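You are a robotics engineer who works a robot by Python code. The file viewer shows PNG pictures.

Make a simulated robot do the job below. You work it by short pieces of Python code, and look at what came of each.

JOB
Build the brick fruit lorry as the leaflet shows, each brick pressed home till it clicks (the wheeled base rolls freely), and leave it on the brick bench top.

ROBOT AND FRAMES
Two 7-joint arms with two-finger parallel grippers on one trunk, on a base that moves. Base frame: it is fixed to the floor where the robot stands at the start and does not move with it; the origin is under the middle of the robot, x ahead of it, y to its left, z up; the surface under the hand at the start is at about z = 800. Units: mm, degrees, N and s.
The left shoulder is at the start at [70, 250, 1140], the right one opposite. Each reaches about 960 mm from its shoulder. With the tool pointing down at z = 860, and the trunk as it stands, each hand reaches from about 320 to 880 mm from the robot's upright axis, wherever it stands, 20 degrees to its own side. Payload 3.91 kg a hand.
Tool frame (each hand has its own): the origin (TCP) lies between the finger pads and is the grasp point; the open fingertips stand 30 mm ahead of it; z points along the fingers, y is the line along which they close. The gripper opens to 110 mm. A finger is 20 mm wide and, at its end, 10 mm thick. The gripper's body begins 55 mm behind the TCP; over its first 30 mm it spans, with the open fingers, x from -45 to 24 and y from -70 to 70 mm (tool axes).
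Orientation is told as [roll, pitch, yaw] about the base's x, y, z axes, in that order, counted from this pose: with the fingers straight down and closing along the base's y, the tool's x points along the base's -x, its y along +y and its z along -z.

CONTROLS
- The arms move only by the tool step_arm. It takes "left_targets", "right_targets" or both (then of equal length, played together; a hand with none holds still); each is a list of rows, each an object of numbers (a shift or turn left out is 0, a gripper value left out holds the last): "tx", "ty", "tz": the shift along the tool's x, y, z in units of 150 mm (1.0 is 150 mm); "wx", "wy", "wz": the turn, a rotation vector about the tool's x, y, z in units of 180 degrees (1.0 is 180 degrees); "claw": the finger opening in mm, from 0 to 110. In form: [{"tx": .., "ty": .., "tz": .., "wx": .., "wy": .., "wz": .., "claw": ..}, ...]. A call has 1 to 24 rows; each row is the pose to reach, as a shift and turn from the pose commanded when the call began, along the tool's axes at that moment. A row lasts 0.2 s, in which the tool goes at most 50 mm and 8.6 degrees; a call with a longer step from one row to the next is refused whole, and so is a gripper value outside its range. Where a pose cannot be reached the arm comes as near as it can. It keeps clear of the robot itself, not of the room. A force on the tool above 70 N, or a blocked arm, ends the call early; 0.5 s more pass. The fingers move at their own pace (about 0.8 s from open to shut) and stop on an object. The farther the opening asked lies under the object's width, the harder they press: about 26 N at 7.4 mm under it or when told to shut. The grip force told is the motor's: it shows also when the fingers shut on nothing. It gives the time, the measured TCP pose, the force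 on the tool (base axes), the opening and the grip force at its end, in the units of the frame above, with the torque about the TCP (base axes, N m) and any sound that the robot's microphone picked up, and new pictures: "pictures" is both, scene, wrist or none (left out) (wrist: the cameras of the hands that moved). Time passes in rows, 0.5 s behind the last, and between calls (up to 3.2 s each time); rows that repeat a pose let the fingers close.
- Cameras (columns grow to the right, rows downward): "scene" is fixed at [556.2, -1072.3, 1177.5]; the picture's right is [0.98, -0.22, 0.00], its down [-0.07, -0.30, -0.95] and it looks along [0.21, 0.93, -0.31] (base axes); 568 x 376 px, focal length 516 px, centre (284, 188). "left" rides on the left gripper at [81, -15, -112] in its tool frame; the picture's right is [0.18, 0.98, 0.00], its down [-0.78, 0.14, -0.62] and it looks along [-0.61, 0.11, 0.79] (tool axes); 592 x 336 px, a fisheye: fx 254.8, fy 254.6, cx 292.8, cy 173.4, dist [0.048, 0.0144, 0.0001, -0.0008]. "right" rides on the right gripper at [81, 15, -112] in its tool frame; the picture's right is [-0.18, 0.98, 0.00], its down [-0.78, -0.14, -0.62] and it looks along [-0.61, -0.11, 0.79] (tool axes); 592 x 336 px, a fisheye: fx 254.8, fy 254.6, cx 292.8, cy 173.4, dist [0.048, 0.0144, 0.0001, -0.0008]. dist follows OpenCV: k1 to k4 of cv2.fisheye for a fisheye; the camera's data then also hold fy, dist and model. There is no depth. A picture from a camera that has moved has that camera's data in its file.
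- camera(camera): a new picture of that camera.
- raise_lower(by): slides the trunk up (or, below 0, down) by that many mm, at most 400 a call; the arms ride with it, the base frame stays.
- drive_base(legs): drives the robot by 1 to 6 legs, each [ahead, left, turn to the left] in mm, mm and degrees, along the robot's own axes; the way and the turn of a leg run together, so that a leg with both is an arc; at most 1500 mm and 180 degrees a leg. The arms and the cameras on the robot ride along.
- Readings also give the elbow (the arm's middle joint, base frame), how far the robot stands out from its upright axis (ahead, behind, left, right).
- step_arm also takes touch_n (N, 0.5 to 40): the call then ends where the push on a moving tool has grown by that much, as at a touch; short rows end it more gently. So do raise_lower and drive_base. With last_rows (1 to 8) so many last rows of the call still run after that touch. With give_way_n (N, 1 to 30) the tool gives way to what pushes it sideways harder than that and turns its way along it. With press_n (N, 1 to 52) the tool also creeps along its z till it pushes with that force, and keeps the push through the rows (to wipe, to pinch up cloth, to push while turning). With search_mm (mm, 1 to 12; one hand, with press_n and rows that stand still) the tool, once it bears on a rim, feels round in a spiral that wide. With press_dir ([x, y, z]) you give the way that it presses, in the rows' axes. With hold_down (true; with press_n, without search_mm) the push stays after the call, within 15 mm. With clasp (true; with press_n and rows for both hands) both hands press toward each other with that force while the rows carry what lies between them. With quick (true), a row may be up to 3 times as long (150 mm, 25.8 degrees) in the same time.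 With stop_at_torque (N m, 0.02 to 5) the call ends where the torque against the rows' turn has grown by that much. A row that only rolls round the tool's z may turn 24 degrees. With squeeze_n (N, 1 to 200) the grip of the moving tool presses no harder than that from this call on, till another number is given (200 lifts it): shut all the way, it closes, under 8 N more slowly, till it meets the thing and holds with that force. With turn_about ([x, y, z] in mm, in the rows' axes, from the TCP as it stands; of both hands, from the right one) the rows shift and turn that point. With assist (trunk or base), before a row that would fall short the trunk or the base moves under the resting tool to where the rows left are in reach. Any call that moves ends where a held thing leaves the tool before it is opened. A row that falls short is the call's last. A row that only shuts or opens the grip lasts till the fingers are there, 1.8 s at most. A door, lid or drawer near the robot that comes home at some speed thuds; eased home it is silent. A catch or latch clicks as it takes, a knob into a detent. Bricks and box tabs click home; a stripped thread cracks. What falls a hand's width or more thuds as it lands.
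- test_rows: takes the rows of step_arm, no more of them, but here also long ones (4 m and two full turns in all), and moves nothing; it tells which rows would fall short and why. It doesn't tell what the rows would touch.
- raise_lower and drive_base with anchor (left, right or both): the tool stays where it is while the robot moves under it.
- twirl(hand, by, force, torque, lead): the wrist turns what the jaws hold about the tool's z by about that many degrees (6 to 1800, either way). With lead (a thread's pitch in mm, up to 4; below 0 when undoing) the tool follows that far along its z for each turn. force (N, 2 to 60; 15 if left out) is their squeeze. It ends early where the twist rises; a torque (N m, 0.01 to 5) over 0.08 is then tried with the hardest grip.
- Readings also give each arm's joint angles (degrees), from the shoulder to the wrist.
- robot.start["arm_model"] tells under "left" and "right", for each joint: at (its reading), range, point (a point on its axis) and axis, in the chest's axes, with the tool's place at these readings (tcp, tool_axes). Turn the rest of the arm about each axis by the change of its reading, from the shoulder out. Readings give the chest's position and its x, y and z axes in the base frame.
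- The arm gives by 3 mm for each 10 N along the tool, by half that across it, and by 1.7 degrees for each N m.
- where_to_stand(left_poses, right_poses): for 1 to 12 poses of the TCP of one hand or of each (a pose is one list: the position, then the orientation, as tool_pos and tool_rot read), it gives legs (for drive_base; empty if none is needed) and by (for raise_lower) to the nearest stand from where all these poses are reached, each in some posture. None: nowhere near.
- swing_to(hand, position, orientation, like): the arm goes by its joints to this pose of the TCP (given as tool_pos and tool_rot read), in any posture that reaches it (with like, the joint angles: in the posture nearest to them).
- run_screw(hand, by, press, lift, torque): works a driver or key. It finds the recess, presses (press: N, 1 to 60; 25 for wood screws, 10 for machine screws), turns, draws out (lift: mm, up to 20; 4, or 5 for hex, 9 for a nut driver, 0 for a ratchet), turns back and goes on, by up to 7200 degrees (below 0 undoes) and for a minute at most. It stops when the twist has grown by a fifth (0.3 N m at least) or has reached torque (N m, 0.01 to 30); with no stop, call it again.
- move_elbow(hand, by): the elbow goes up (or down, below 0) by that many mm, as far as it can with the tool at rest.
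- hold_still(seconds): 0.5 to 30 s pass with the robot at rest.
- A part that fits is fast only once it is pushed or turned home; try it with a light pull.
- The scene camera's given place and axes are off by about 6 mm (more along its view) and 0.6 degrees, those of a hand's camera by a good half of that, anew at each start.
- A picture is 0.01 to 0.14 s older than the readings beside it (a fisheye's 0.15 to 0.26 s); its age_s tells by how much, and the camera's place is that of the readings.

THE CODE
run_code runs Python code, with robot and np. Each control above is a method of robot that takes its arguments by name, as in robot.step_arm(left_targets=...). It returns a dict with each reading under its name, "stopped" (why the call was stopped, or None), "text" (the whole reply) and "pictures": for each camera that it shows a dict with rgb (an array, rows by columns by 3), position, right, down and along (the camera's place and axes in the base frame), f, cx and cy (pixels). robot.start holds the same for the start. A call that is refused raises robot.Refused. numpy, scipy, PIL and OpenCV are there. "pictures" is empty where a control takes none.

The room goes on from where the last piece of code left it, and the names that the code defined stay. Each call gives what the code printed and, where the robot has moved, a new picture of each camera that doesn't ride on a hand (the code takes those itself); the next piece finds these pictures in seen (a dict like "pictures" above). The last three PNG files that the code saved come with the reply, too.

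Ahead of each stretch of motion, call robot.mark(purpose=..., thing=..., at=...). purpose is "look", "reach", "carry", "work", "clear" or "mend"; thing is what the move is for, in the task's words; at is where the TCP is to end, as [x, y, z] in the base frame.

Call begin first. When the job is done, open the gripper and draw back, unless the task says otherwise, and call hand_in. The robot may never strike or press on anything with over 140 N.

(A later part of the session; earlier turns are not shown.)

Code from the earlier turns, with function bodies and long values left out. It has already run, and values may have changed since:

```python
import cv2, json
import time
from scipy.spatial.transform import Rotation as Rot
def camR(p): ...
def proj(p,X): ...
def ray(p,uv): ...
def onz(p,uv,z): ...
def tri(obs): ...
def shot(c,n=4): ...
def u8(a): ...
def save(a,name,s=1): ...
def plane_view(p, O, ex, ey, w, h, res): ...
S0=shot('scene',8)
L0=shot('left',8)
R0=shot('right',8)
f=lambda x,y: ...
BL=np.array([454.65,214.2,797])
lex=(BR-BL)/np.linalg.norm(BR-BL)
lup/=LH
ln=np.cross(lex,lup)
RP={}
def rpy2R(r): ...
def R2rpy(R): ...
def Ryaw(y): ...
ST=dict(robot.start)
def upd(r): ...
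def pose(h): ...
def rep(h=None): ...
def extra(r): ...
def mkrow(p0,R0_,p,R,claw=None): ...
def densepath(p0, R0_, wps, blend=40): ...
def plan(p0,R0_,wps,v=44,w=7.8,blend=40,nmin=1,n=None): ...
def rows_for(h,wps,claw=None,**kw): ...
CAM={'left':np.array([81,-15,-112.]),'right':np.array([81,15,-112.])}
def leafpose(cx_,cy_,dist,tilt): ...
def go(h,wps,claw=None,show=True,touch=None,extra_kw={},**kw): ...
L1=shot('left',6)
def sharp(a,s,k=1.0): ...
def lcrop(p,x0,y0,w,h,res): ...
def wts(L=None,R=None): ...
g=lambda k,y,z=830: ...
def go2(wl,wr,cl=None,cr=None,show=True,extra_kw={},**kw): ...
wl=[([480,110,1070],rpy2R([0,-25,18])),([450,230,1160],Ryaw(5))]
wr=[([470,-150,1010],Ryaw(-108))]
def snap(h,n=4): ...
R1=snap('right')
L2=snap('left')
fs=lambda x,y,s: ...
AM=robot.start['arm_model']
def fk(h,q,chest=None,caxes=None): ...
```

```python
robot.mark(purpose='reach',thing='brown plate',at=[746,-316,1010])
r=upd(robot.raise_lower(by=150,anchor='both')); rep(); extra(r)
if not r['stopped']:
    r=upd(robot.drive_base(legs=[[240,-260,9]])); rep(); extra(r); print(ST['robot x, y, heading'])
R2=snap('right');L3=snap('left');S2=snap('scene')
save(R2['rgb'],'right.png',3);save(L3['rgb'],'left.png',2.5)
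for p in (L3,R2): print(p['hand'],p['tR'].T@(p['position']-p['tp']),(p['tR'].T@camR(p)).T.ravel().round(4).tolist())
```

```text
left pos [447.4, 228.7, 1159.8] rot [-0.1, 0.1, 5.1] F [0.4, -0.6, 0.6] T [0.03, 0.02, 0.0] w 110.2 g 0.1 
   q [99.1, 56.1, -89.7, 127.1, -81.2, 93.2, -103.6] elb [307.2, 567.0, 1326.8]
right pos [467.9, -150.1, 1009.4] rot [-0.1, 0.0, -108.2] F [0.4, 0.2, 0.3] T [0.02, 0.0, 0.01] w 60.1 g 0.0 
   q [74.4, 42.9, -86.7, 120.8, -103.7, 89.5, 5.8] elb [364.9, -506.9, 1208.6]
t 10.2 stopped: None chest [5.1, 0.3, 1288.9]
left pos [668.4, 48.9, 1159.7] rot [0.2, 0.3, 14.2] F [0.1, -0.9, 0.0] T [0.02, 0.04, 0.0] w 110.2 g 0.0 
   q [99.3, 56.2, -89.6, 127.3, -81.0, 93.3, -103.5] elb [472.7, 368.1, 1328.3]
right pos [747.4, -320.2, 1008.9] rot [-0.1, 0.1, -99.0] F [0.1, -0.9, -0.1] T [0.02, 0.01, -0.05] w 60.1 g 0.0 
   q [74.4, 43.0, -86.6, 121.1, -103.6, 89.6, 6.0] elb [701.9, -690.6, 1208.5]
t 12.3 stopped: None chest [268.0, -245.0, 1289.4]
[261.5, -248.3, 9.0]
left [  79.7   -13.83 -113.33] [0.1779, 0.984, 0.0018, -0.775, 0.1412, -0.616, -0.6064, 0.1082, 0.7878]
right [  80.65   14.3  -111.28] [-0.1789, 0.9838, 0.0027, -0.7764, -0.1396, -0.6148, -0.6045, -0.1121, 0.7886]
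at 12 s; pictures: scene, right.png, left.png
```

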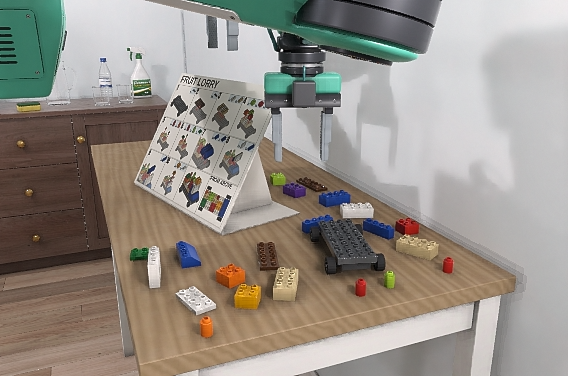

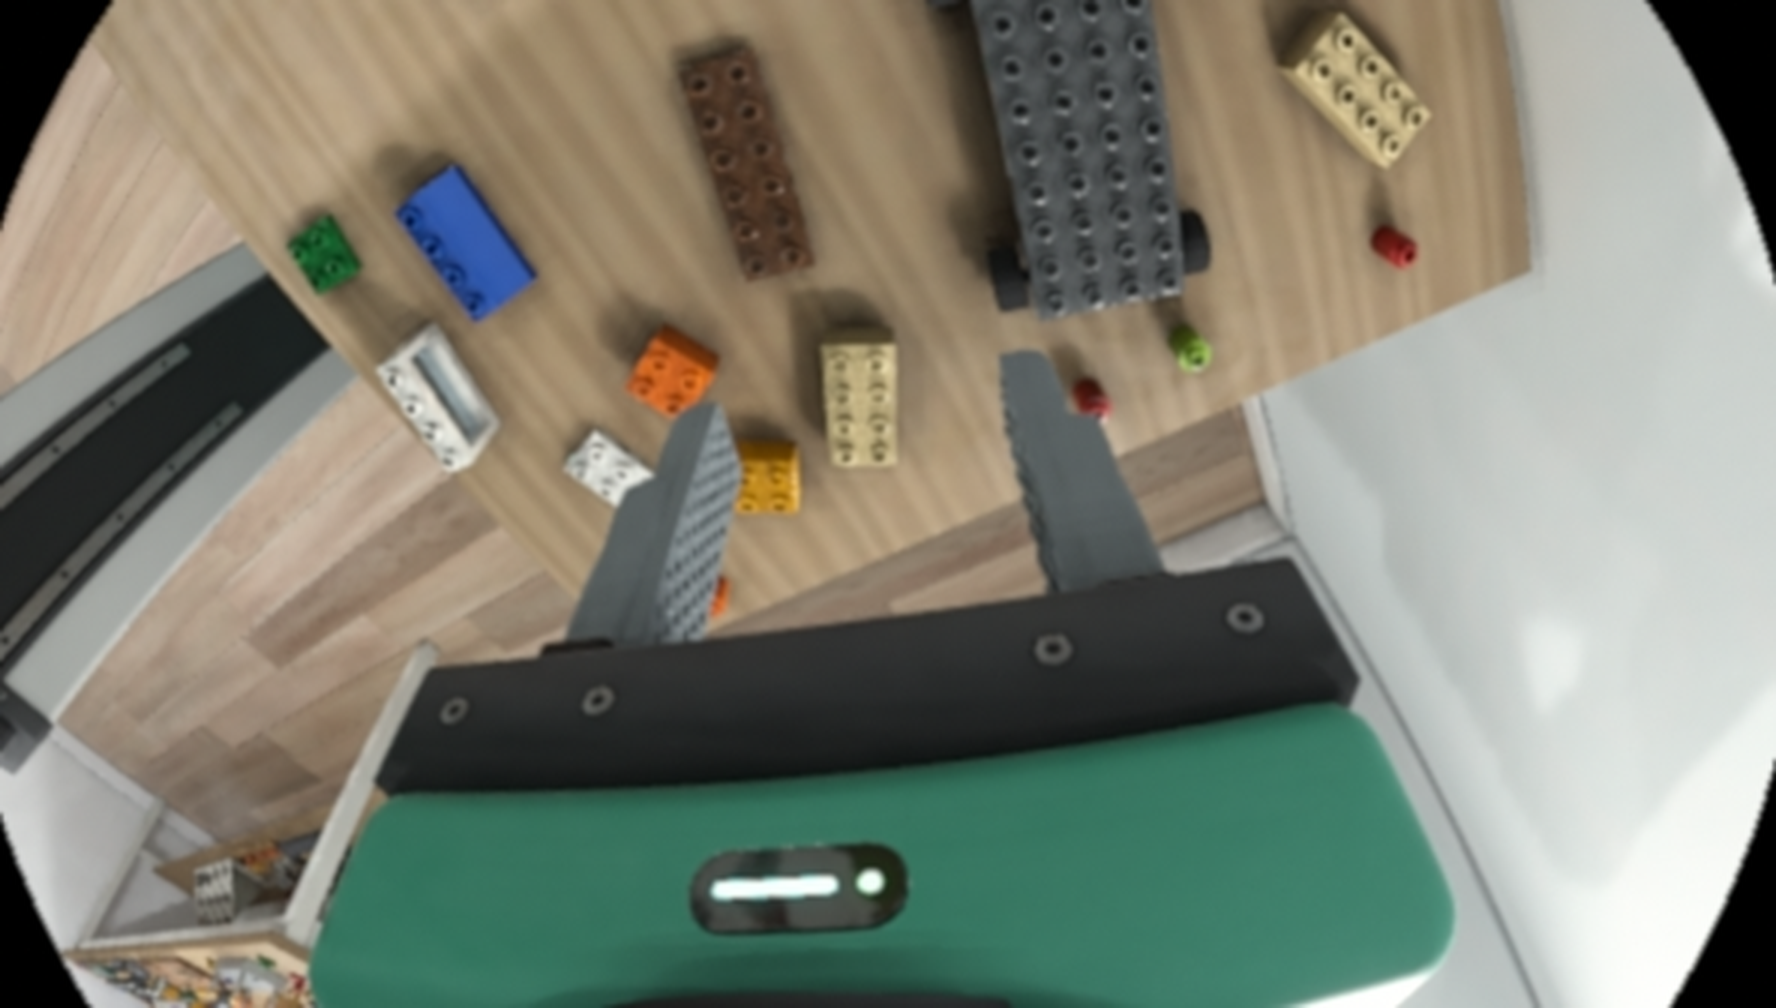

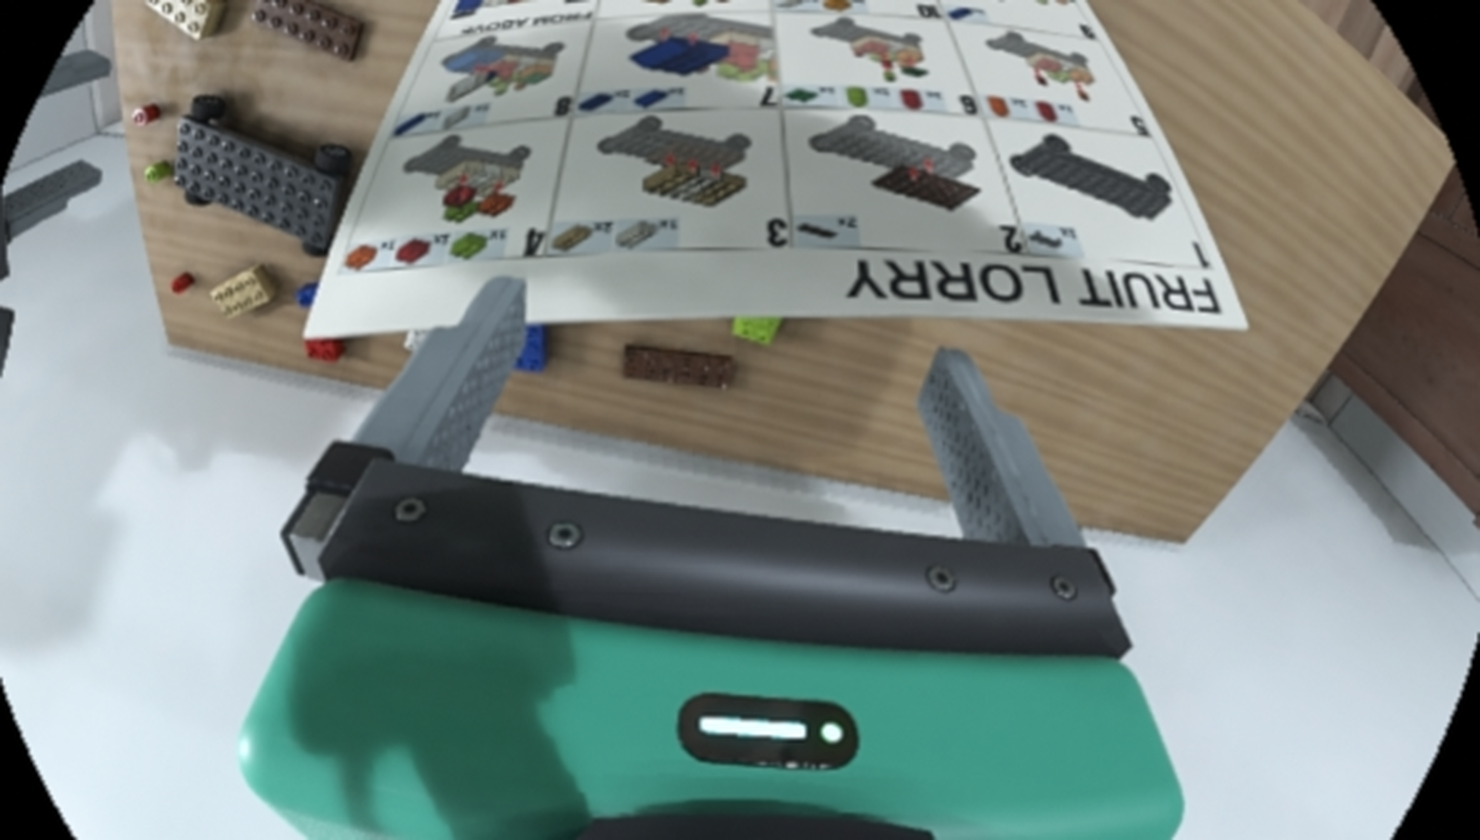

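```python
import os,importlib.util
print(os.cpu_count(),[m for m in('numba','torch','jax','matplotlib') if importlib.util.find_spec(m)])
R2=snap('right',12)
a=plane_view(R2,[900,-230,825],[0,-1,0],[-1,0,0],230,140,0.16)
b=plane_view(R2,[760,-230,803.5],[0,-1,0],[-1,0,0],230,110,0.16)
save(np.vstack([sharp(a,4),sharp(b,4)])*1.2,'a.png')
save(lcrop(L3,0,25,320,100,0.19)*0.9,'b.png')
```

```text
2 []
at 12 s; pictures: a.png, b.png
```

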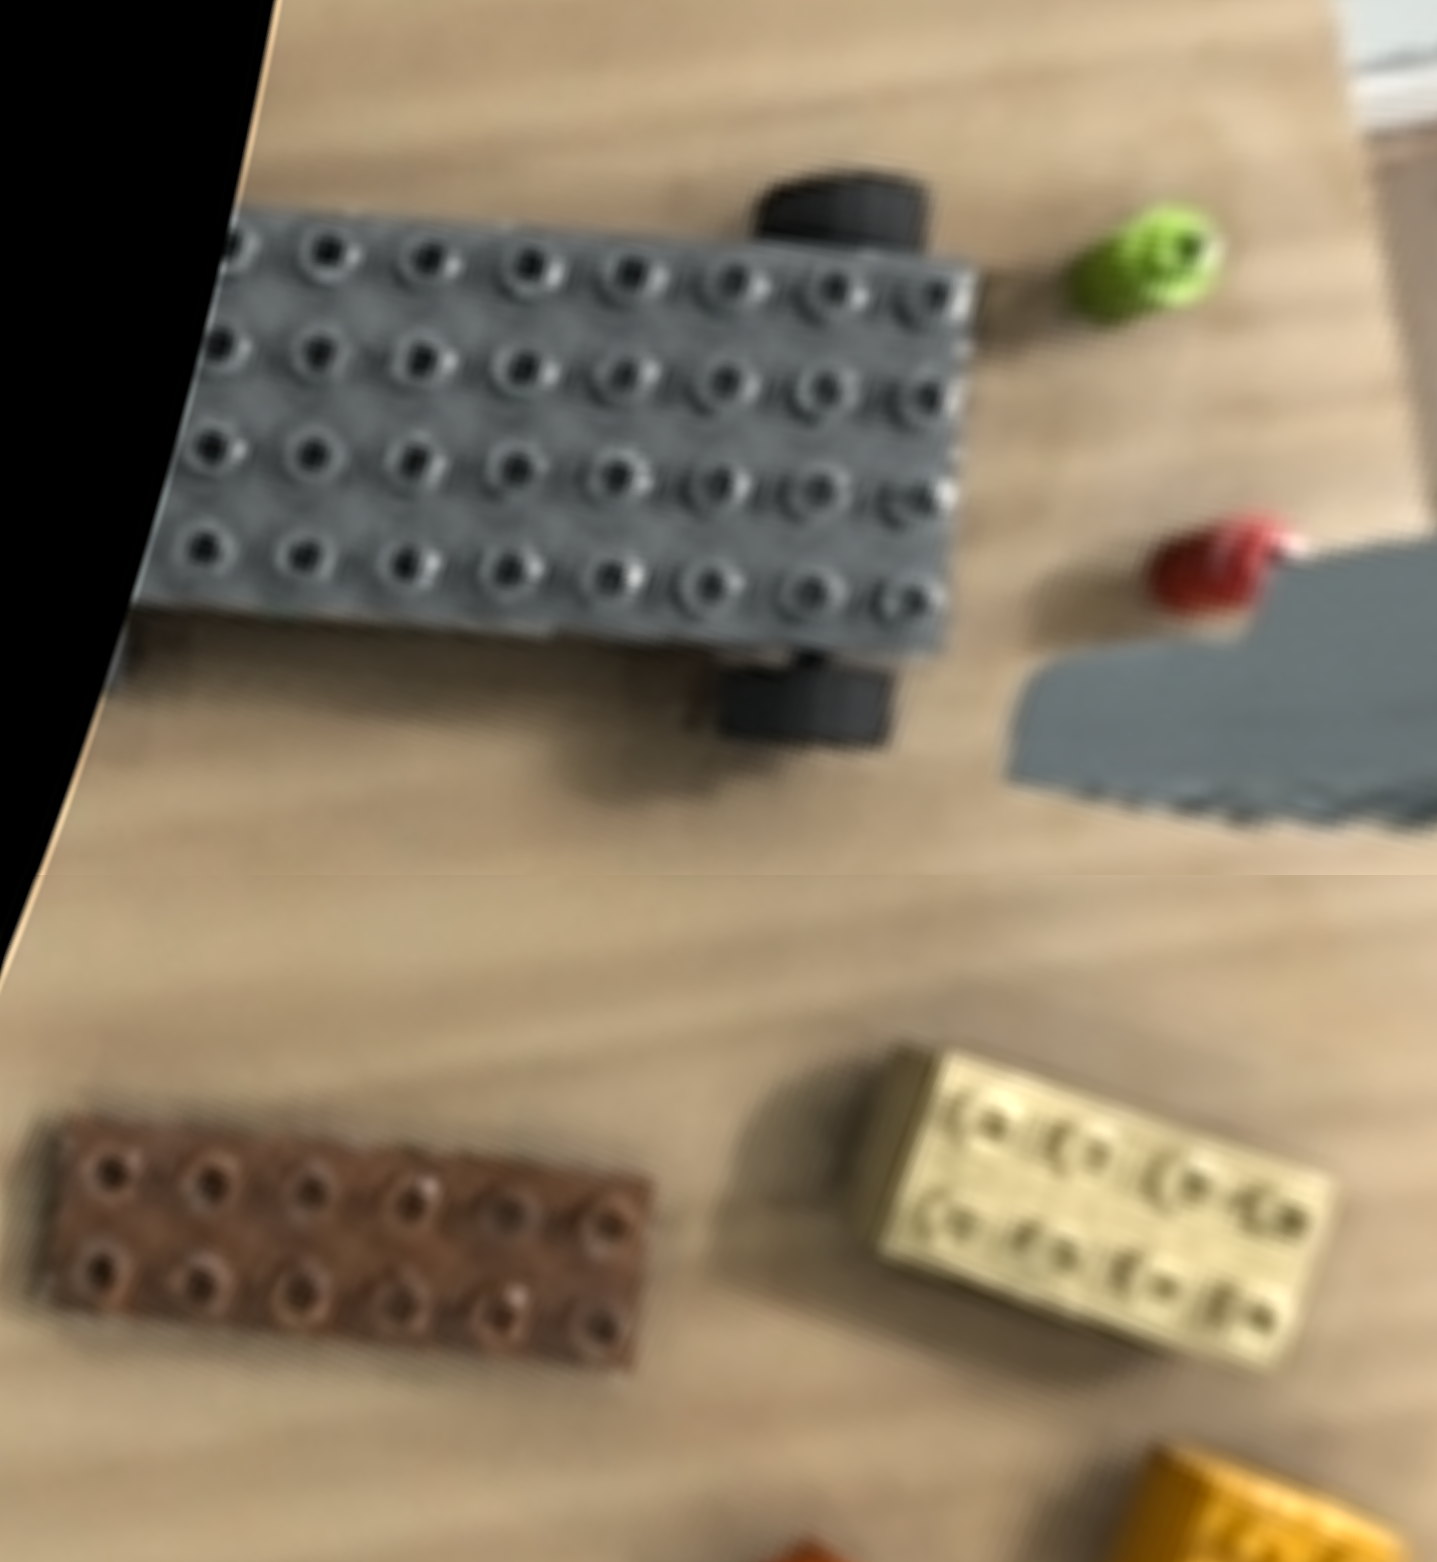

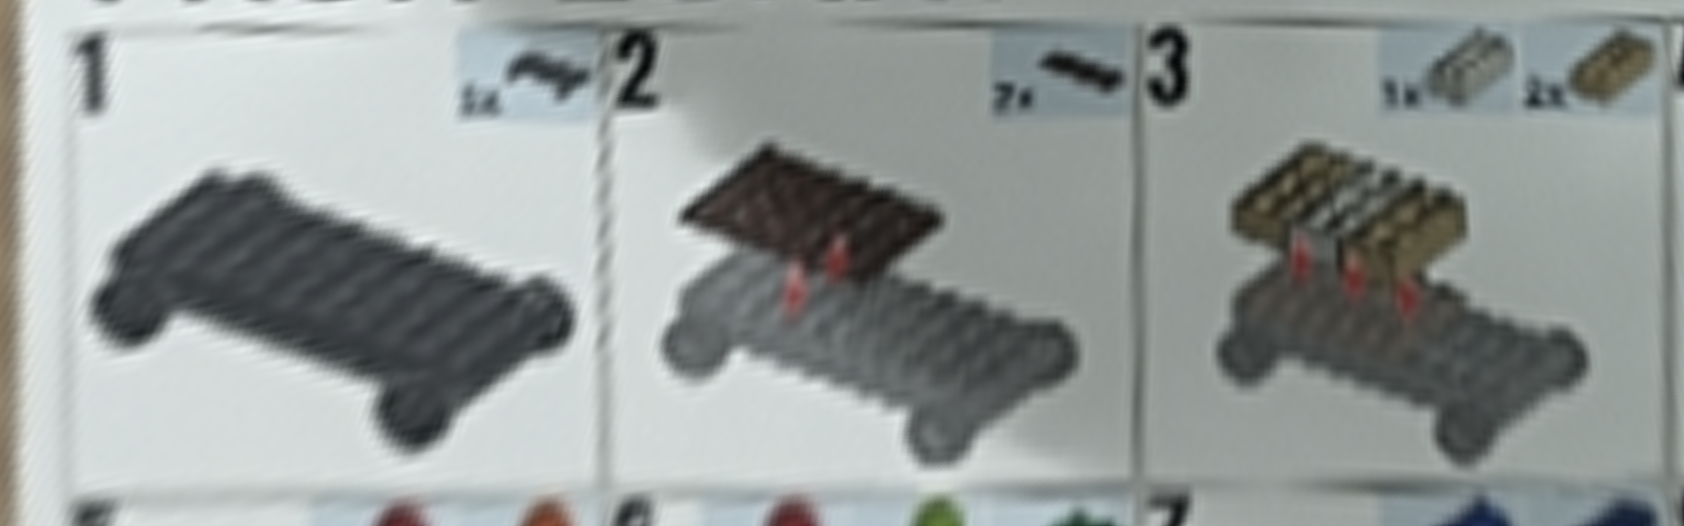

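```python
from scipy import ndimage as ndi
G=dict(P=16.0,hb=19.2,hp=6.4,rs=4.7,hs=4.3,rh=2.9,gap=0.1,lip=3.5,rr=7.8,deck=9.6,sig=0.95)
SS=3
def raygrid(p):
    H,W=p['rgb'].shape[:2]
    u=(np.arange(W*SS)+.5)/SS-.5; v=(np.arange(H*SS)+.5)/SS-.5
    U,V=np.meshgrid(u,v)
    if p.get('model')=='fisheye':
        x=(U-p['cx'])/p['f'];y=(V-p['cy'])/p['fy'];td=np.hypot(x,y);th=td.copy();k=p['dist']
        for i in range(8): th-=(th*(1+k[0]*th**2+k[1]*th**4+k[2]*th**6+k[3]*th**8)-td)/(1+3*k[0]*th**2+5*k[1]*th**4+7*k[2]*th**6+9*k[3]*th**8)
        d=np.stack([x/td*np.sin(th),y/td*np.sin(th),np.cos(th)],-1)
    else:
        d=np.stack([(U-p['cx'])/p['f'],(V-p['cy'])/p['f'],np.ones_like(U)],-1); d/=np.linalg.norm(d,axis=-1,keepdims=True)
    return d.astype(np.float32)
RAYS={'fisheye':raygrid(R2),None:raygrid(S2)}
def pc(p,X):
    q=dict(p); q.update(position=np.zeros(3),right=np.array([1.,0,0]),down=np.array([0,1.,0]),along=np.array([0,0,1.])); return proj(q,X)
def T4(R,t): T=np.eye(4);T[:3,:3]=R;T[:3,3]=t;return T
def inv(T): return T4(T[:3,:3].T,-T[:3,:3].T@T[:3,3])
def ap(T,X): return np.asarray(X,float)@T[:3,:3].T+T[:3,3]
def exp6(x): return T4(Rot.from_rotvec(x[3:]).as_matrix(),x[:3])
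def log6(T): return np.r_[T[:3,3],Rot.from_matrix(T[:3,:3]).as_rotvec()]
def Tp(x,y,z,yaw): return T4(Rot.from_euler('z',yaw,degrees=True).as_matrix(),[x,y,z])
def desc(T): return np.r_[T[:3,3],Rot.from_matrix(T[:3,:3]).as_euler('xyz',degrees=True)]
def part(kind,nx,ny,h,c=(0,0,0),**k): return dict(kind=kind,nx=nx,ny=ny,h=h,c=np.array(c,float),**k)
def hgt(pt): return {'b':G['hb'],'p':G['hp'],'w':2*G['hb'],'d':G['deck']}[pt['h']] if isinstance(pt['h'],str) else pt['h']
def bounds(pt):
    c=pt['c']
    if pt['kind']=='raw': return pt['lo'],pt['hi']
    if pt['kind']=='wheel': return c-[pt['r'],pt['w']/2,pt['r']],c+[pt['r'],pt['w']/2,pt['r']]
    a=np.array([pt['nx']*G['P']/2-G['gap'],pt['ny']*G['P']/2-G['gap'],0]); h=hgt(pt)
    if pt['kind']=='deck': return c-a-[0,0,h],c+a
    return c-a,c+a+[0,0,h]
def corners(lo,hi): return np.array([[x,y,z] for x in(lo[0],hi[0]) for y in(lo[1],hi[1]) for z in(lo[2],hi[2])],float)
def cyl(o,d,cx,cy,r,z0,z1):
    ox=o[0]-cx;oy=o[1]-cy;a=d[0]**2+d[1]**2+1e-12;b=ox*d[0]+oy*d[1];c=ox*ox+oy*oy-r*r;D=b*b-a*c
    s=np.sqrt(np.maximum(D,0));t0=(-b-s)/a;t1=(-b+s)/a
    ta=(z0-o[2])/d[2];tb=(z1-o[2])/d[2];tn=np.minimum(ta,tb);tf=np.maximum(ta,tb)
    t=np.maximum(t0,tn);hit=(D>0)&(t<np.minimum(t1,tf))&(t>0)
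    return hit,t,t0>tn,ox+t*d[0],oy+t*d[1]
NL=16
def cast(pt,o,d):
    # returns t, label (0 none), nx, ny features
    sh=d[0].shape;T=np.full(sh,np.inf,np.float32);L=np.zeros(sh,np.int16);A=np.zeros(sh,np.float32);B=np.zeros(sh,np.float32)
    lo,hi=bounds(pt);c=pt['c'];k=pt['kind']
    if k=='wheel':
        hit,t,side,x,y=cyl(o[[0,2,1]],[d[0],d[2],d[1]],c[0],c[2],pt['r'],lo[1],hi[1])
        T[hit]=t[hit];L[hit]=np.where(side,2,3)[hit];return T,L,A,B
    if k=='round':
        hit,t,side,x,y=cyl(o,d,c[0],c[1],G['rr'],lo[2],hi[2])
        T[hit]=t[hit];L[hit]=np.where(side,11,1)[hit];A[hit]=x[hit]/G['rr'];B[hit]=y[hit]/G['rr']
    else:
        pl=[((0,0,1),hi[2],1),((1,0,0),hi[0],2),((-1,0,0),-lo[0],3),((0,1,0),hi[1],4),((0,-1,0),-lo[1],5),((0,0,-1),-lo[2],6)]
        if k=='slope':
            n=np.array([G['hb']-G['lip'],0,G['P']]);n=n/np.linalg.norm(n);pl.append((tuple(n),n@[c[0],0,hi[2]],7))
        tn=np.full(sh,-np.inf,np.float32);tf=np.full(sh,np.inf,np.float32);l=np.zeros(sh,np.int16)
        for n,e,lb in pl:
            dn=sum(np.float32(n[i])*d[i] for i in range(3) if n[i]!=0);dn=np.where(np.abs(dn)<1e-9,1e-9,dn);t=np.float32(e-np.dot(n,o))/dn
            m=(dn<0)&(t>tn);tn=np.where(m,t,tn);l[m]=lb;tf=np.where(dn>0,np.minimum(tf,t),tf)
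        hit=(tn<tf)&(tn>0);T[hit]=tn[hit];L[hit]=l[hit]
        if k=='window':
            y=o[1]+tn*d[1]-c[1];z=o[2]+tn*d[2]-c[2]
            L[hit&((l==2)|(l==3))&(np.abs(y)<27)&(z>5)&(z<33.5)]=15
    if k!='raw':
        z=hi[2];Pp=G['P'];nx=1 if k=='slope' else pt['nx'];x0=c[0]-(pt['nx']-1)*Pp/2;y0=c[1]-(pt['ny']-1)*Pp/2
        for zz in(z+G['hs']*.15,z+G['hs']*.85):
            t=(zz-o[2])/d[2]
            cx=(x0+Pp*np.clip(np.round((o[0]+t*d[0]-x0)/Pp),0,nx-1)).astype(np.float32);cy=(y0+Pp*np.clip(np.round((o[1]+t*d[1]-y0)/Pp),0,pt['ny']-1)).astype(np.float32)
            hit,t,side,x,y=cyl(o,d,cx,cy,G['rs'],z,z+G['hs']);hit&=t<T
            r=np.hypot(x,y);hole=(~side)&(r<G['rh'])
            T[hit]=t[hit];L[hit]=np.where(side,9,np.where(hole,10,8))[hit];sc=np.where(hole,G['rh'],G['rs']);A[hit]=(x/sc)[hit];B[hit]=(y/sc)[hit]
    return T,L,A,B
def pbox(p,Tco,pt,m=1):
    lo,hi=bounds(pt);hi=hi+[0,0,G['hs']]
    g=np.stack(np.meshgrid(*[np.linspace(lo[i],hi[i],4) for i in range(3)]),-1).reshape(-1,3)
    uv=pc(p,ap(Tco,g));return np.floor(uv.min(0)-m).astype(int),np.ceil(uv.max(0)+m+1).astype(int)
def render(p,items,win):
    # items: list of (Tco,part); win=(u0,v0,u1,v1)
    u0,v0,u1,v1=win;rays=RAYS[p.get('model')][v0*SS:v1*SS,u0*SS:u1*SS];sh=rays.shape[:2]
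    T=np.full(sh,np.inf,np.float32);L=np.zeros(sh,np.int16);A=np.zeros(sh,np.float32);B=A.copy()
    for i,(Tco,pt) in enumerate(items):
        a,b=pbox(p,Tco,pt);a=np.maximum(a,[u0,v0])-[u0,v0];b=np.minimum(b,[u1,v1])-[u0,v0]
        if (b<=a).any(): continue
        s=(slice(a[1]*SS,b[1]*SS),slice(a[0]*SS,b[0]*SS));Toc=inv(Tco)
        d=rays[s]@Toc[:3,:3].T.astype(np.float32);d=[np.ascontiguousarray(d[...,j]) for j in range(3)]
        t,l,aa,bb=cast(pt,Toc[:3,3].astype(np.float32),d);m=t<T[s]
        T[s][m]=t[m];L[s][m]=l[m]+NL*i;A[s][m]=aa[m];B[s][m]=bb[m]
    return T,L,A,B,rays
def dn(a): return cv2.resize(a,(a.shape[1]//SS,a.shape[0]//SS),interpolation=cv2.INTER_AREA)
def raw(lo,hi): return dict(kind='raw',lo=np.array(lo,float),hi=np.array(hi,float),c=np.zeros(3))
NOM={}
for h,ps in dict(left=[L0,L1,L2,L3],right=[R0,R1,R2]).items():
    NOM[h]=T4(Rot.from_matrix([p['tR'].T@camR(p) for p in ps]).mean().as_matrix(),CAM[h])
EXT={h:NOM[h].copy() for h in NOM}   # camera in tool
def gripparts(w):
    o=[raw([-60,-85,-110],[25,85,-54])]
    for s in(1,-1):
        for y1,z0,z1,xx in[(10,5,30.5,10.5),(16,-56,6,11)]:
            ys=sorted([s*(w/2-.3),s*(w/2+y1)]);o.append(raw([-xx,ys[0],z0],[xx,ys[1],z1]))
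    return o
def fit(p,parts,Tco,occ=[],iters=8,prior=(8,8,3,.03,.03,.1),sigs=None,dbg=False):
    H,W=p['rgb'].shape[:2];T0=Tco.copy();Tco=Tco.copy();fish=p.get('model')=='fisheye'
    occ=list(occ)+([(inv(EXT[p['hand']]),g) for g in gripparts(p['w'])] if fish else [])
    s0=G['sig'] if fish else 0.55
    sigs=sigs or [2.5,2,1.2]+[0]*(iters-3)
    W0=np.diag(1/np.array(prior,float)**2)
    for ex in sigs:
        bb=[pbox(p,Tco,q,9) for q in parts];a=np.maximum(np.min([x[0] for x in bb],0),0);b=np.minimum(np.max([x[1] for x in bb],0),[W,H])
        if (b-a<12).any(): return None
        win=(a[0],a[1],b[0],b[1]);T,L,A,B,rays=render(p,[(Tco,q) for q in parts]+occ,win)
        n=len(parts)*NL;ign=(L>=n)|(L%NL==15);fg=(L>0)&(L<n)
        fgl=dn(fg.astype(np.float32));ig=ndi.distance_transform_edt(dn(ign.astype(np.float32))==0)<2.6 if ign.any() else np.zeros(fgl.shape,bool)
        if fish:
            uu,vv=np.meshgrid(np.arange(a[0],b[0]),np.arange(a[1],b[1]));ig|=(np.hypot(uu-p['cx'],vv-p['cy'])>298)|(vv<1)
        if (fgl>.99).sum()<10: return None
        dist,idx=ndi.distance_transform_edt(fgl<.99,return_indices=True)
        val=(~ig).astype(np.float32);use=(dist<3.5+1.5*ex)&~ig
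        if use.sum()<60 or (use&(fgl>.5)).sum()<40: return None
        yy,xx=np.mgrid[:L.shape[0],:L.shape[1]].astype(np.float32);xx=xx/xx.max()-.5;yy=yy/yy.max()-.5
        bas=[];cnt=np.bincount(L.ravel())
        for l in np.nonzero(cnt)[0]:
            if l>=n or cnt[l]<3*SS*SS or l%NL==15: continue
            m=(L==l).astype(np.float32);bas.append(m)
            if l==0: bas+=[m*xx,m*yy,m*xx*xx,m*xx*yy,m*yy*yy]
            elif l%NL in(9,10,11) and cnt[l]>15*SS*SS: bas+=[m*A,m*B]
            elif l%NL==1 and cnt[l]>600*SS*SS: bas+=[m*xx,m*yy]
        gb=lambda im,s: cv2.GaussianBlur(im,(0,0),s) if s>0 else im
        hs_=3+ex;den=gb(val,hs_)+1e-4
        def hp(im): 
            im=im-gb(im*val,hs_)/den
            return gb(im*val,ex)/(gb(val,ex)+1e-4) if ex>0 else im
        Bs=[gb(dn(m),s0) for m in bas];Bh=np.stack([hp(m) for m in Bs],-1)
        I=np.asarray(p['rgb'][a[1]:b[1],a[0]:b[0]],np.float32);Ih=np.stack([hp(np.ascontiguousarray(I[...,c])) for c in range(3)],-1)
        M=Bh[use].astype(float);Y=Ih[use].astype(float);w=np.ones(len(M))
        for k in range(3):
            Mw=M*w[:,None];co=np.linalg.solve(Mw.T@M+1e-3*np.eye(M.shape[1]),Mw.T@Y);res=Y-M@co;e=np.linalg.norm(res,axis=1);sc=2*np.median(e)+1;w=1/(1+(e/sc)**2)
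        Sy=(np.stack(Bs,-1)@co).astype(np.float32)
        Tm=dn(np.where(fg,T,0).astype(np.float32))[idx[0],idx[1]];Xc=rays[1::SS,1::SS]*Tm[...,None];Xo=ap(inv(Tco),Xc);uv=pc(p,Xc)
        gx=cv2.Sobel(Sy,cv2.CV_32F,1,0,ksize=1)/2;gy=cv2.Sobel(Sy,cv2.CV_32F,0,1,ksize=1)/2
        J=[]
        for k in range(6):
            dx=np.zeros(6);dx[k]=1e-3;fl=((pc(p,ap(Tco@exp6(dx),Xo))-uv)/1e-3).astype(np.float32)
            j=-(gx*fl[...,:1]+gy*fl[...,1:]);j=np.stack([hp(np.ascontiguousarray(j[...,c]))[use] for c in range(3)],-1).astype(float)
            Mw=M*w[:,None];j=j-M@np.linalg.solve(Mw.T@M+1e-3*np.eye(M.shape[1]),Mw.T@j);J.append(j)
        J=np.stack(J,-1);var=np.sum(w*e*e)/w.sum()/3*30
        Hh=np.einsum('n,nci,ncj->ij',w,J,J)/var;gr=np.einsum('n,nci,nc->i',w,J,res)/var
        x=log6(inv(T0)@Tco);dx=np.linalg.solve(Hh+W0,gr-W0@x);Tco=Tco@exp6(dx)
    r2=1-np.sum(e**2)/np.sum(Y**2);dxm=np.linalg.solve(Hh+W0*.02,gr)
    out=dict(T=Tco,Tm=Tco@exp6(dxm-dx),H=Hh,r2=r2,n=int(use.sum()),step=np.abs(dx[:3]).max(),cost=float(np.mean(np.log1p((e/12)**2))))
    if dbg: out['img']=np.hstack([I,np.where(use[...,None],128+1.5*Ih,60),np.where(use[...,None],128+1.5*(Bh@co),60)])
    return out
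def overlay(p,items,win=None,s=6,gain=1.15):
    H,W=p['rgb'].shape[:2]
    if win is None:
        bb=[pbox(p,T,q,10) for T,q in items];a=np.maximum(np.min([x[0] for x in bb],0),0);b=np.minimum(np.max([x[1] for x in bb],0),[W,H]);win=(a[0],a[1],b[0],b[1])
    T,L,A,B,_=render(p,items,win);I=np.asarray(p['rgb'][win[1]:win[3],win[0]:win[2]],np.float32)
    I=cv2.resize(sharp(I,1,.8),None,fx=s,fy=s,interpolation=cv2.INTER_CUBIC)*gain;L=np.where(np.isin(L%NL,[9,10]),L//NL*NL+np.where(L%NL==9,1,10),L).astype(np.int16)
    L=np.where(L%NL==8,L//NL*NL+1,L).astype(np.int16)
    L=cv2.resize(L,(I.shape[1],I.shape[0]),interpolation=cv2.INTER_NEAREST);e=(L!=np.roll(L,1,0))|(L!=np.roll(L,1,1));e[0]=0;e[:,0]=0
    I[e]=[0,255,255];return I
SH={'green':[part('box',2,2,'p')],'window':[part('window',1,4,'w')],'slope':[part('slope',2,4,'b')],'wplate':[part('box',2,4,'p')]}
for k in('oround','rround1','rround2','lround'): SH[k]=[part('round',1,1,'b')]
for k in('orange','yellow','red','lime'): SH[k]=[part('box',2,2,'b')]
for k in('tan1','tan2','white','blue24'): SH[k]=[part('box',2,4,'b')]
for k in('brown1','brown2'): SH[k]=[part('box',6,2,'p')]
for k in('blue1a','blue1b'): SH[k]=[part('box',1,4,'b')]
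SH['purple']=[part('box',2,3,'b')]
def wheels(): return [dict(kind='wheel',c=np.array([sx*66.3,sy*40.5,-14.]),r=13.7,w=11.5) for sx in(1,-1) for sy in(1,-1)]
SH['base']=[part('deck',10,4,'d')]
def Tcam(p): return T4(camR(p),p['position'])
ZT=797
t=time.time()
o=fit(R2,SH['brown1'],inv(Tcam(R2))@Tp(707,-287,ZT,84),dbg=True);print(desc(Tcam(R2)@o['T']),o['r2'],o['step'],np.sqrt(np.diag(np.linalg.inv(o['H']))),time.time()-t)
o2=fit(R2,SH['base'],inv(Tcam(R2))@Tp(831,-304,825,86),occ=[(inv(Tcam(R2))@Tp(831,-304,825,86),q) for q in wheels()],dbg=True);print(desc(Tcam(R2)@o2['T']),o2['r2'],o2['step'],time.time()-t)
save(o['img'],'a.png',5);save(o2['img'],'b.png',4)
```

```text
[ 699.85 -286.96  790.85    0.25   -1.34   83.69] 0.6328893893053922 0.6411790170293423 [0.25 0.35 0.4  0.03 0.03 0.01] 0.531043291091919
[ 832.68 -303.13  825.7     0.04   -0.57   85.94] 0.6442555197247439 0.055518801528773205 1.3653287887573242
at 12 s; pictures: a.png, b.png
```

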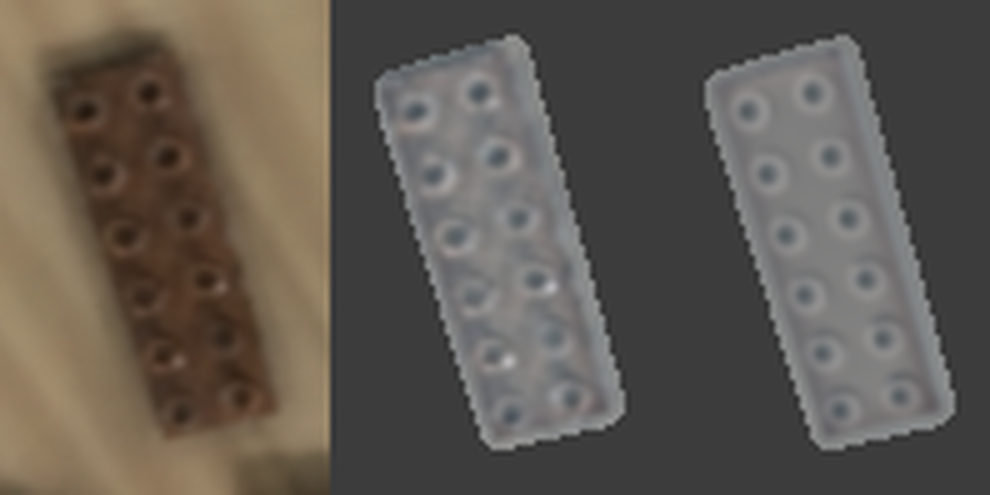

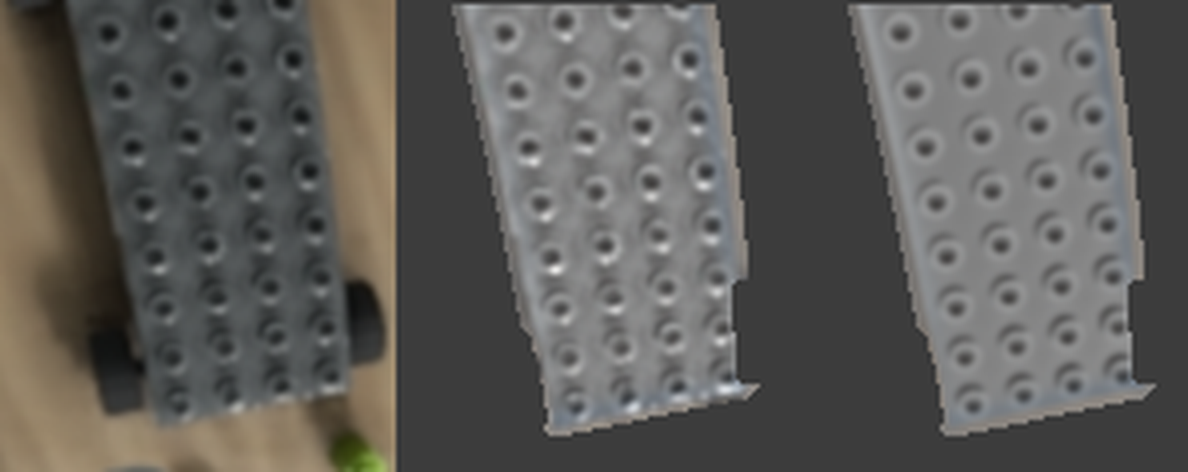

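```python
def topview(p,z,x0,x1,y0,y1,res,grid=50):
    im=u8(plane_view(p,[x1,y1,z],[0,-1,0],[-1,0,0],y1-y0,x1-x0,res)*1.15).copy()
    for x in range(int(np.ceil(x0/grid))*grid,int(x1)+1,grid):
        for y in range(int(np.ceil(y0/grid))*grid,int(y1)+1,grid):
            c=(int((y1-y)/res),int((x1-x)/res));cv2.drawMarker(im,c,(0,255,255),cv2.MARKER_CROSS,7,1)
        cv2.putText(im,str(x),(2,int((x1-x)/res)+4),0,.45,(255,255,255),1)
    for y in range(int(np.ceil(y0/grid))*grid,int(y1)+1,grid): cv2.putText(im,str(y),(int((y1-y)/res)-15,12),0,.45,(255,255,255),1)
    return im
save(np.hstack([topview(R2,816,460,1020,-520,-180,.5),topview(R0,816,460,1020,-520,-180,.5)]),'a.png')
save(topview(L3,812,760,1060,-450,200,.45),'b.png')
```

```text
at 12 s; pictures: a.png, b.png
```

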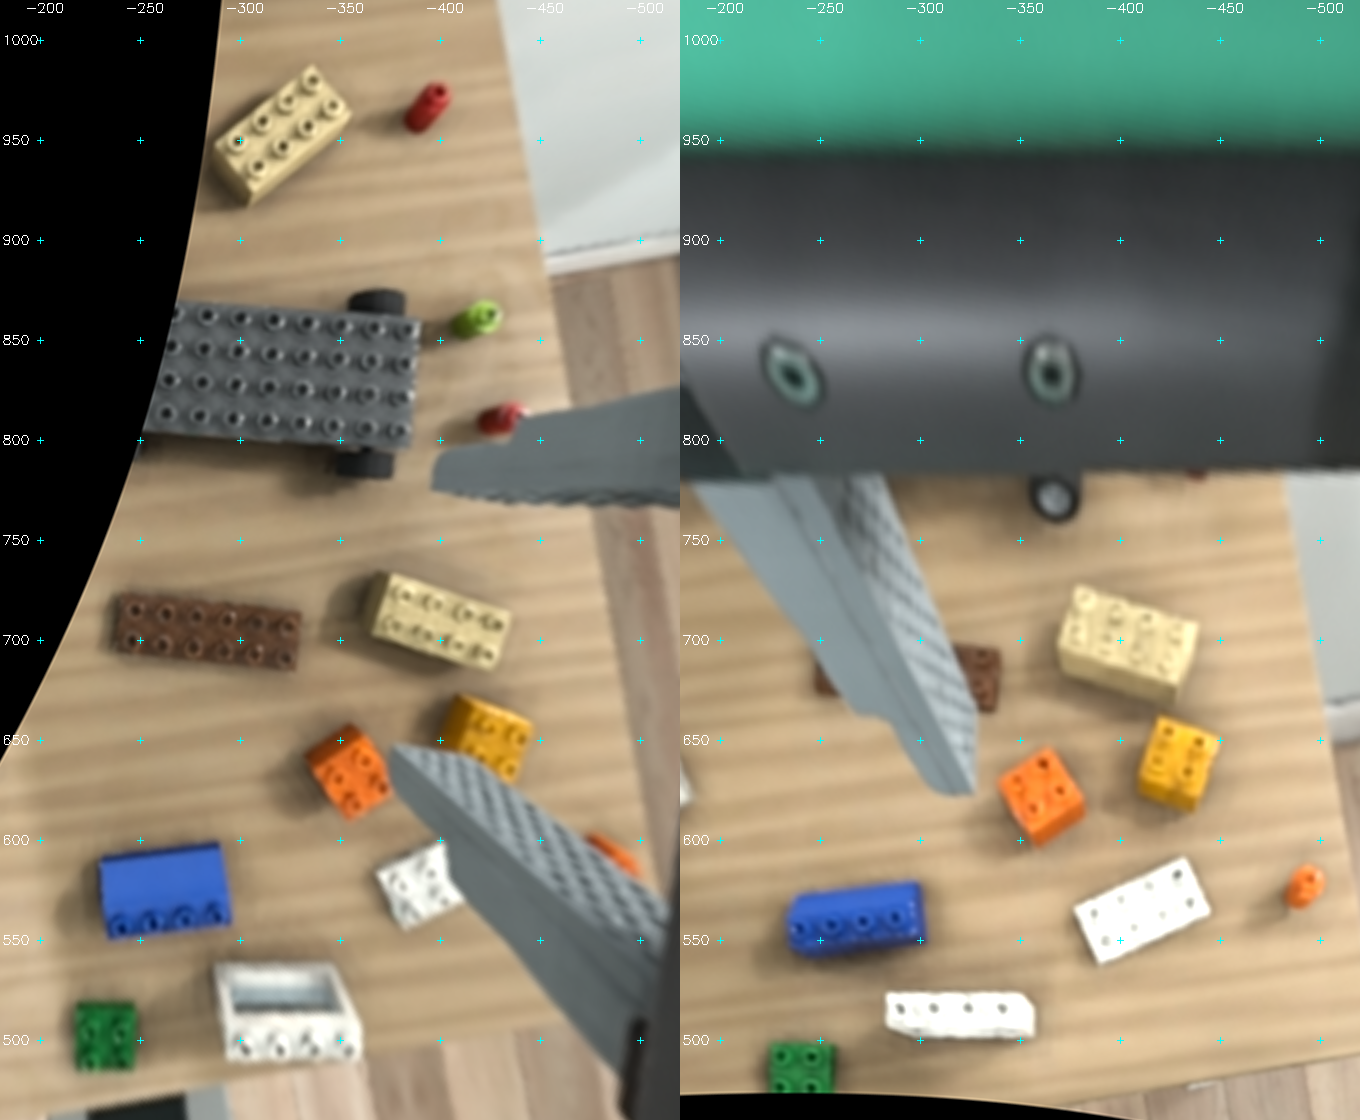

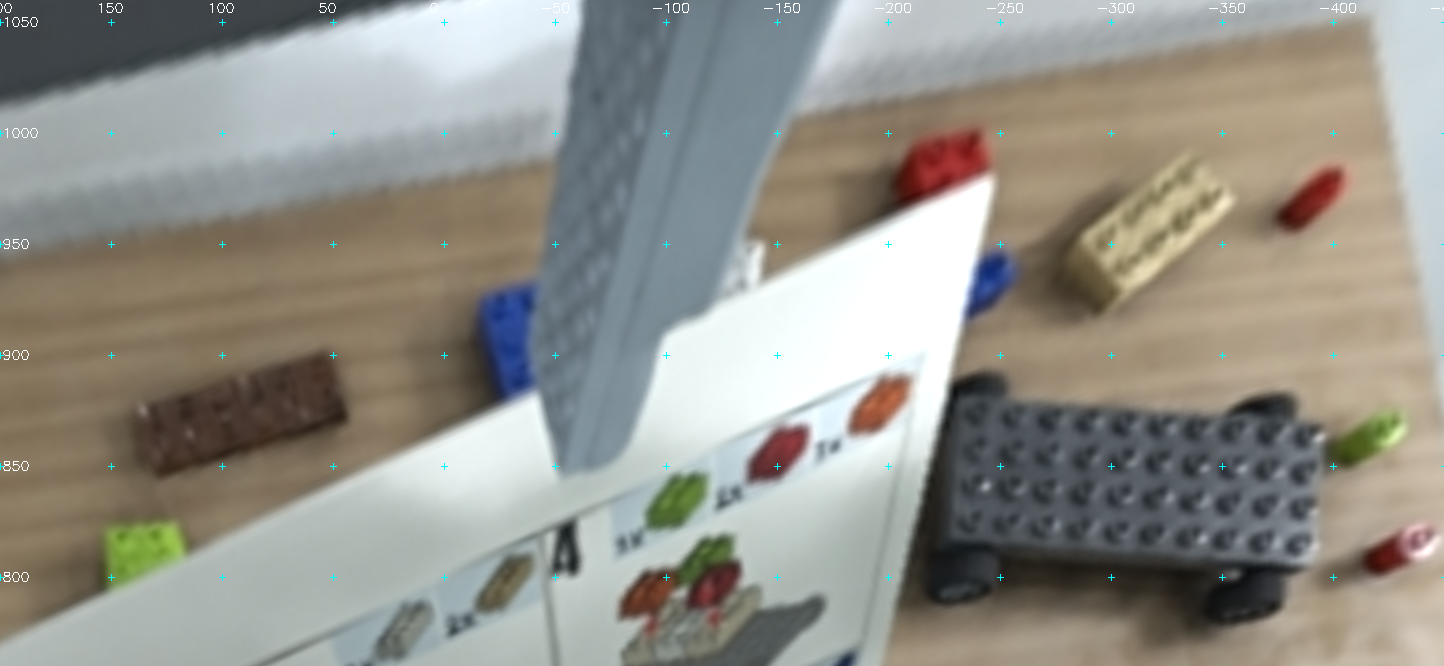

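```python
def cy_(a,b,z=797):
    A=onz(S0,np.array(fs(*a,8))+[260,160],z);B=onz(S0,np.array(fs(*b,8))+[260,160],z);d=B-A;return np.degrees(np.arctan2(d[1],d[0]))
yw=dict(white=cy_((660,462),(905,460))+90,blue1a=cy_((825,555),(1030,635))+90,blue1b=cy_((378,492),(537,450),820)+90,purple=cy_((187,268),(285,303))+90,red=cy_((1160,597),(1272,585)),blue24=cy_((530,375),(720,338))+90);print(yw)
I0=dict(tan2=(955,-323,39),tan1=(708,-402,-18),brown1=(702,-287,84),orange=(629,-360,30),yellow=(645,-428,-18),wplate=(572,-410,25),slope=(570,-265,6),window=(515,-319,0),green=(491,-237,0),oround=(581,-491,0),rround1=(812,-438,0),lround=(862,-421,0),rround2=(969,-396,0),brown2=(880,94,107),lime=(807,133,3),base=(832.7,-303,86))
for k in yw: I0[k]=(RP[k][0]-2,RP[k][1]-2,yw[k])
OBJ={k:np.array(v,float) for k,v in I0.items()}
PAR=dict(zt=797.,hd=28.)
def Tobj(k,v=None,par=None):
    v=OBJ[k] if v is None else v;par=par or PAR
    return Tp(v[0],v[1],par['zt']+(par['hd'] if k.startswith('base') else 0),v[2])
IM=dict(S0=S0,L0=L0,R0=R0,R1=R1,L2=L2,R2=R2,L3=L3)
for k,p in IM.items(): p['Tw']=Tcam(p);p['fits']={}
TLf=T4(np.array([lex,lup,ln]).T,BL)
leafparts=[raw([0,0,-3],[423,302,0])]
def occluders(p,k,Tcw,present=None):
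    out=[(Tcw@TLf,leafparts[0])] ;me=Tobj(k);cpos=inv(Tcw)[:3,3]
    a=ap(Tcw,me[:3,3]);a/=np.linalg.norm(a)
    if (BL-cpos)@ln>0 or (me[:3,3]-BL)@ln>0: out=[]
    for j in (present or OBJ):
        Tj=Tobj(j);b=ap(Tcw,Tj[:3,3]);db=np.linalg.norm(b)
        if np.linalg.norm(np.cross(a,b))>170 or b[2]<20: continue
        if j!=k: out+=[(Tcw@Tj,q) for q in SH[j.split('@')[0]]]
        if j.startswith('base'): out+=[(Tcw@Tj,q) for q in wheels()]
    return out
def visible(p,Tco):
    if Tco[2,3]<20: return False
    u,v=pc(p,Tco[:3,3]);H,W=p['rgb'].shape[:2]
    return -30<u<W+30 and -40<v<H
def fitall(p,keys=None,**kw):
    Tcw=inv(p['Tw'])
    for k in keys or OBJ:
        Tco=Tcw@Tobj(k);p['fits'].pop(k,None)
        if not visible(p,Tco): continue
        pr=kw.get('prior',(6,6,2,.01,.01,.1))
        o=fit(p,SH[k],Tco,occ=occluders(p,k,Tcw),prior=pr,sigs=kw.get('sigs'))
        if o: p['fits'][k]=o
def prf(nm):
    p=IM[nm];print(nm,'; '.join(f"{k} r2={o['r2']:.2f} d={np.round(log6(inv(Tobj(k))@p['Tw']@o['T'])[[0,1,2,5]]*[1,1,1,57.3],1).tolist()}" for k,o in p['fits'].items()))
t=time.time()
for nm in IM: fitall(IM[nm]);prf(nm)
print(time.time()-t)
```

```text
{'white': np.float64(78.75958973527247), 'blue1a': np.float64(27.156830235811512), 'blue1b': np.float64(112.46622313627455), 'purple': np.float64(28.883377365980593), 'red': np.float64(1.968085517042992), 'blue24': np.float64(106.2688821443892)}
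S0 tan2 r2=0.39 d=[0.9, -2.1, 2.4, -0.4]; tan1 r2=0.65 d=[0.2, -3.8, 2.9, -0.2]; brown1 r2=0.59 d=[0.7, 0.5, 0.8, 0.1]; orange r2=0.61 d=[0.2, -2.0, 2.9, 3.6]; yellow r2=0.61 d=[2.1, -4.4, 4.0, -1.1]; wplate r2=0.65 d=[0.3, -3.7, 3.4, 0.4]; slope r2=0.56 d=[0.4, -4.2, 3.7, 0.9]; window r2=0.74 d=[1.9, -2.0, 0.9, -0.0]; green r2=0.71 d=[-0.6, 3.1, 1.0, 0.1]; oround r2=0.72 d=[2.1, -5.6, 3.8, -0.1]; rround1 r2=0.68 d=[-0.5, 0.4, 1.3, 1.2]; lround r2=0.71 d=[1.0, -1.4, 0.2, 0.2]; rround2 r2=0.74 d=[3.9, -3.8, 1.7, -1.0]; brown2 r2=0.43 d=[-0.6, -0.5, 0.0, 0.4]; lime r2=0.53 d=[-0.7, -3.4, 0.3, -2.4]; base r2=0.20 d=[-1.7, 0.4, 1.5, -0.5]; white r2=0.71 d=[2.1, -1.4, 0.1, 2.0]; blue1a r2=0.70 d=[1.1, -0.1, 0.5, 0.5]; blue1b r2=0.68 d=[-1.9, 0.3, 1.5, -0.2]; purple r2=0.63 d=[1.3, 0.3, 0.2, -3.5]; red r2=0.61 d=[0.1, -0.3, 0.1, 7.1]; blue24 r2=0.58 d=[0.2, -0.2, 0.8, -0.9]
L0 tan1 r2=0.27 d=[5.8, -4.9, 0.5, -0.4]; brown1 r2=0.82 d=[3.8, 4.5, -6.5, -1.6]; orange r2=0.61 d=[1.0, 5.5, -3.0, 2.6]; yellow r2=0.37 d=[6.1, -3.1, 2.9, -0.5]; wplate r2=0.89 d=[0.2, 6.0, -4.0, -1.3]; slope r2=0.75 d=[-3.2, 9.0, -2.4, -0.4]; window r2=0.59 d=[-0.9, 2.8, -1.4, -1.7]; green r2=0.31 d=[-5.7, 9.1, -1.5, -0.8]; oround r2=0.75 d=[-2.0, 5.2, -3.8, -0.6]
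R0 tan1 r2=0.40 d=[1.1, -4.6, 0.5, 0.2]; brown1 r2=0.28 d=[-1.6, 6.2, -0.5, -2.1]; orange r2=0.78 d=[-3.6, 2.2, 0.2, 3.1]; yellow r2=0.76 d=[-3.2, -2.1, 1.4, -0.6]; wplate r2=0.92 d=[-3.6, 0.6, 0.9, -0.4]; slope r2=0.64 d=[-7.2, -0.4, 7.6, 1.0]; window r2=0.79 d=[-3.7, -3.8, 6.8, -0.1]; green r2=0.76 d=[-7.2, 2.3, 2.7, -1.8]; oround r2=0.77 d=[-1.5, -2.9, -0.2, -0.8]
R1 tan1 r2=0.31 d=[5.8, -1.4, -3.8, 1.9]; brown1 r2=0.21 d=[-3.5, 1.5, 2.9, -1.0]; orange r2=0.91 d=[-3.5, 7.3, -2.9, 2.9]; yellow r2=0.85 d=[-10.8, 7.1, 2.0, -1.8]; wplate r2=0.74 d=[-2.4, 2.8, 0.2, -0.2]; slope r2=0.67 d=[-7.0, 7.1, -2.0, 0.1]; green r2=0.15 d=[1.5, -1.8, 1.4, 3.3]; rround1 r2=0.85 d=[-10.8, 6.7, -1.5, -0.3]; lround r2=0.73 d=[-0.9, 1.0, 0.1, 0.2]; base r2=0.87 d=[-0.5, 3.7, -3.3, -0.6]; blue1b r2=0.40 d=[5.1, -3.5, -0.1, -1.9]
L2 tan1 r2=0.76 d=[-13.2, 9.9, 2.6, 0.4]; brown1 r2=0.81 d=[1.8, 6.1, -6.3, 0.4]; orange r2=0.85 d=[-1.7, 2.9, -6.2, 2.7]; yellow r2=0.77 d=[-7.8, 7.5, -0.4, -1.0]; wplate r2=0.66 d=[-2.2, 3.7, -0.1, -1.8]; slope r2=0.78 d=[-5.3, 9.0, -2.3, 2.0]; window r2=0.62 d=[-4.6, 7.7, -0.6, 2.3]; green r2=0.79 d=[-7.8, 9.9, -3.9, -1.8]; rround1 r2=0.94 d=[-7.8, 8.0, -2.4, -0.2]; base r2=0.48 d=[-1.1, 1.2, 0.9, 0.7]
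R2 tan2 r2=0.82 d=[2.4, -0.1, -2.5, -0.0]; tan1 r2=0.81 d=[0.1, 0.8, -0.6, 0.1]; brown1 r2=0.67 d=[0.4, 1.5, -1.8, -0.6]; orange r2=0.83 d=[1.4, 0.6, -1.5, 4.2]; yellow r2=0.85 d=[1.1, 0.2, -2.1, -1.9]; wplate r2=0.86 d=[1.5, 0.2, -0.7, -0.5]; slope r2=0.82 d=[-1.8, 1.9, -0.5, 0.7]; window r2=0.84 d=[2.0, -2.1, 0.6, 0.2]; green r2=0.78 d=[-3.3, 4.9, -0.8, -0.7]; lround r2=0.70 d=[-0.7, -0.0, 1.7, 0.9]; rround2 r2=0.83 d=[1.8, -0.4, 1.2, -0.9]; base r2=0.64 d=[-0.1, -0.1, 0.3, -0.1]
L3 tan2 r2=0.79 d=[5.4, -1.7, -3.9, 0.0]; tan1 r2=0.40 d=[2.1, -5.7, -0.7, 0.1]; brown1 r2=0.67 d=[2.8, -2.0, -1.5, -0.4]; rround1 r2=0.64 d=[-2.5, 3.6, -1.4, -0.6]; lround r2=0.81 d=[2.4, 0.1, -2.6, -1.1]; rround2 r2=0.91 d=[3.0, 3.7, -1.0, 1.1]; brown2 r2=0.74 d=[-0.8, 0.3, 0.5, -1.1]; lime r2=0.60 d=[1.6, 3.1, 1.5, 0.2]; base r2=0.75 d=[1.5, -3.0, 1.7, -0.1]; blue1a r2=0.86 d=[1.3, 2.4, -1.0, 3.0]; red r2=0.52 d=[-2.1, 5.3, 1.0, 3.6]; blue24 r2=0.87 d=[2.7, -0.8, -1.9, 0.7]
24.852174043655396
at 12 s; pictures: none, as the robot has not moved
```

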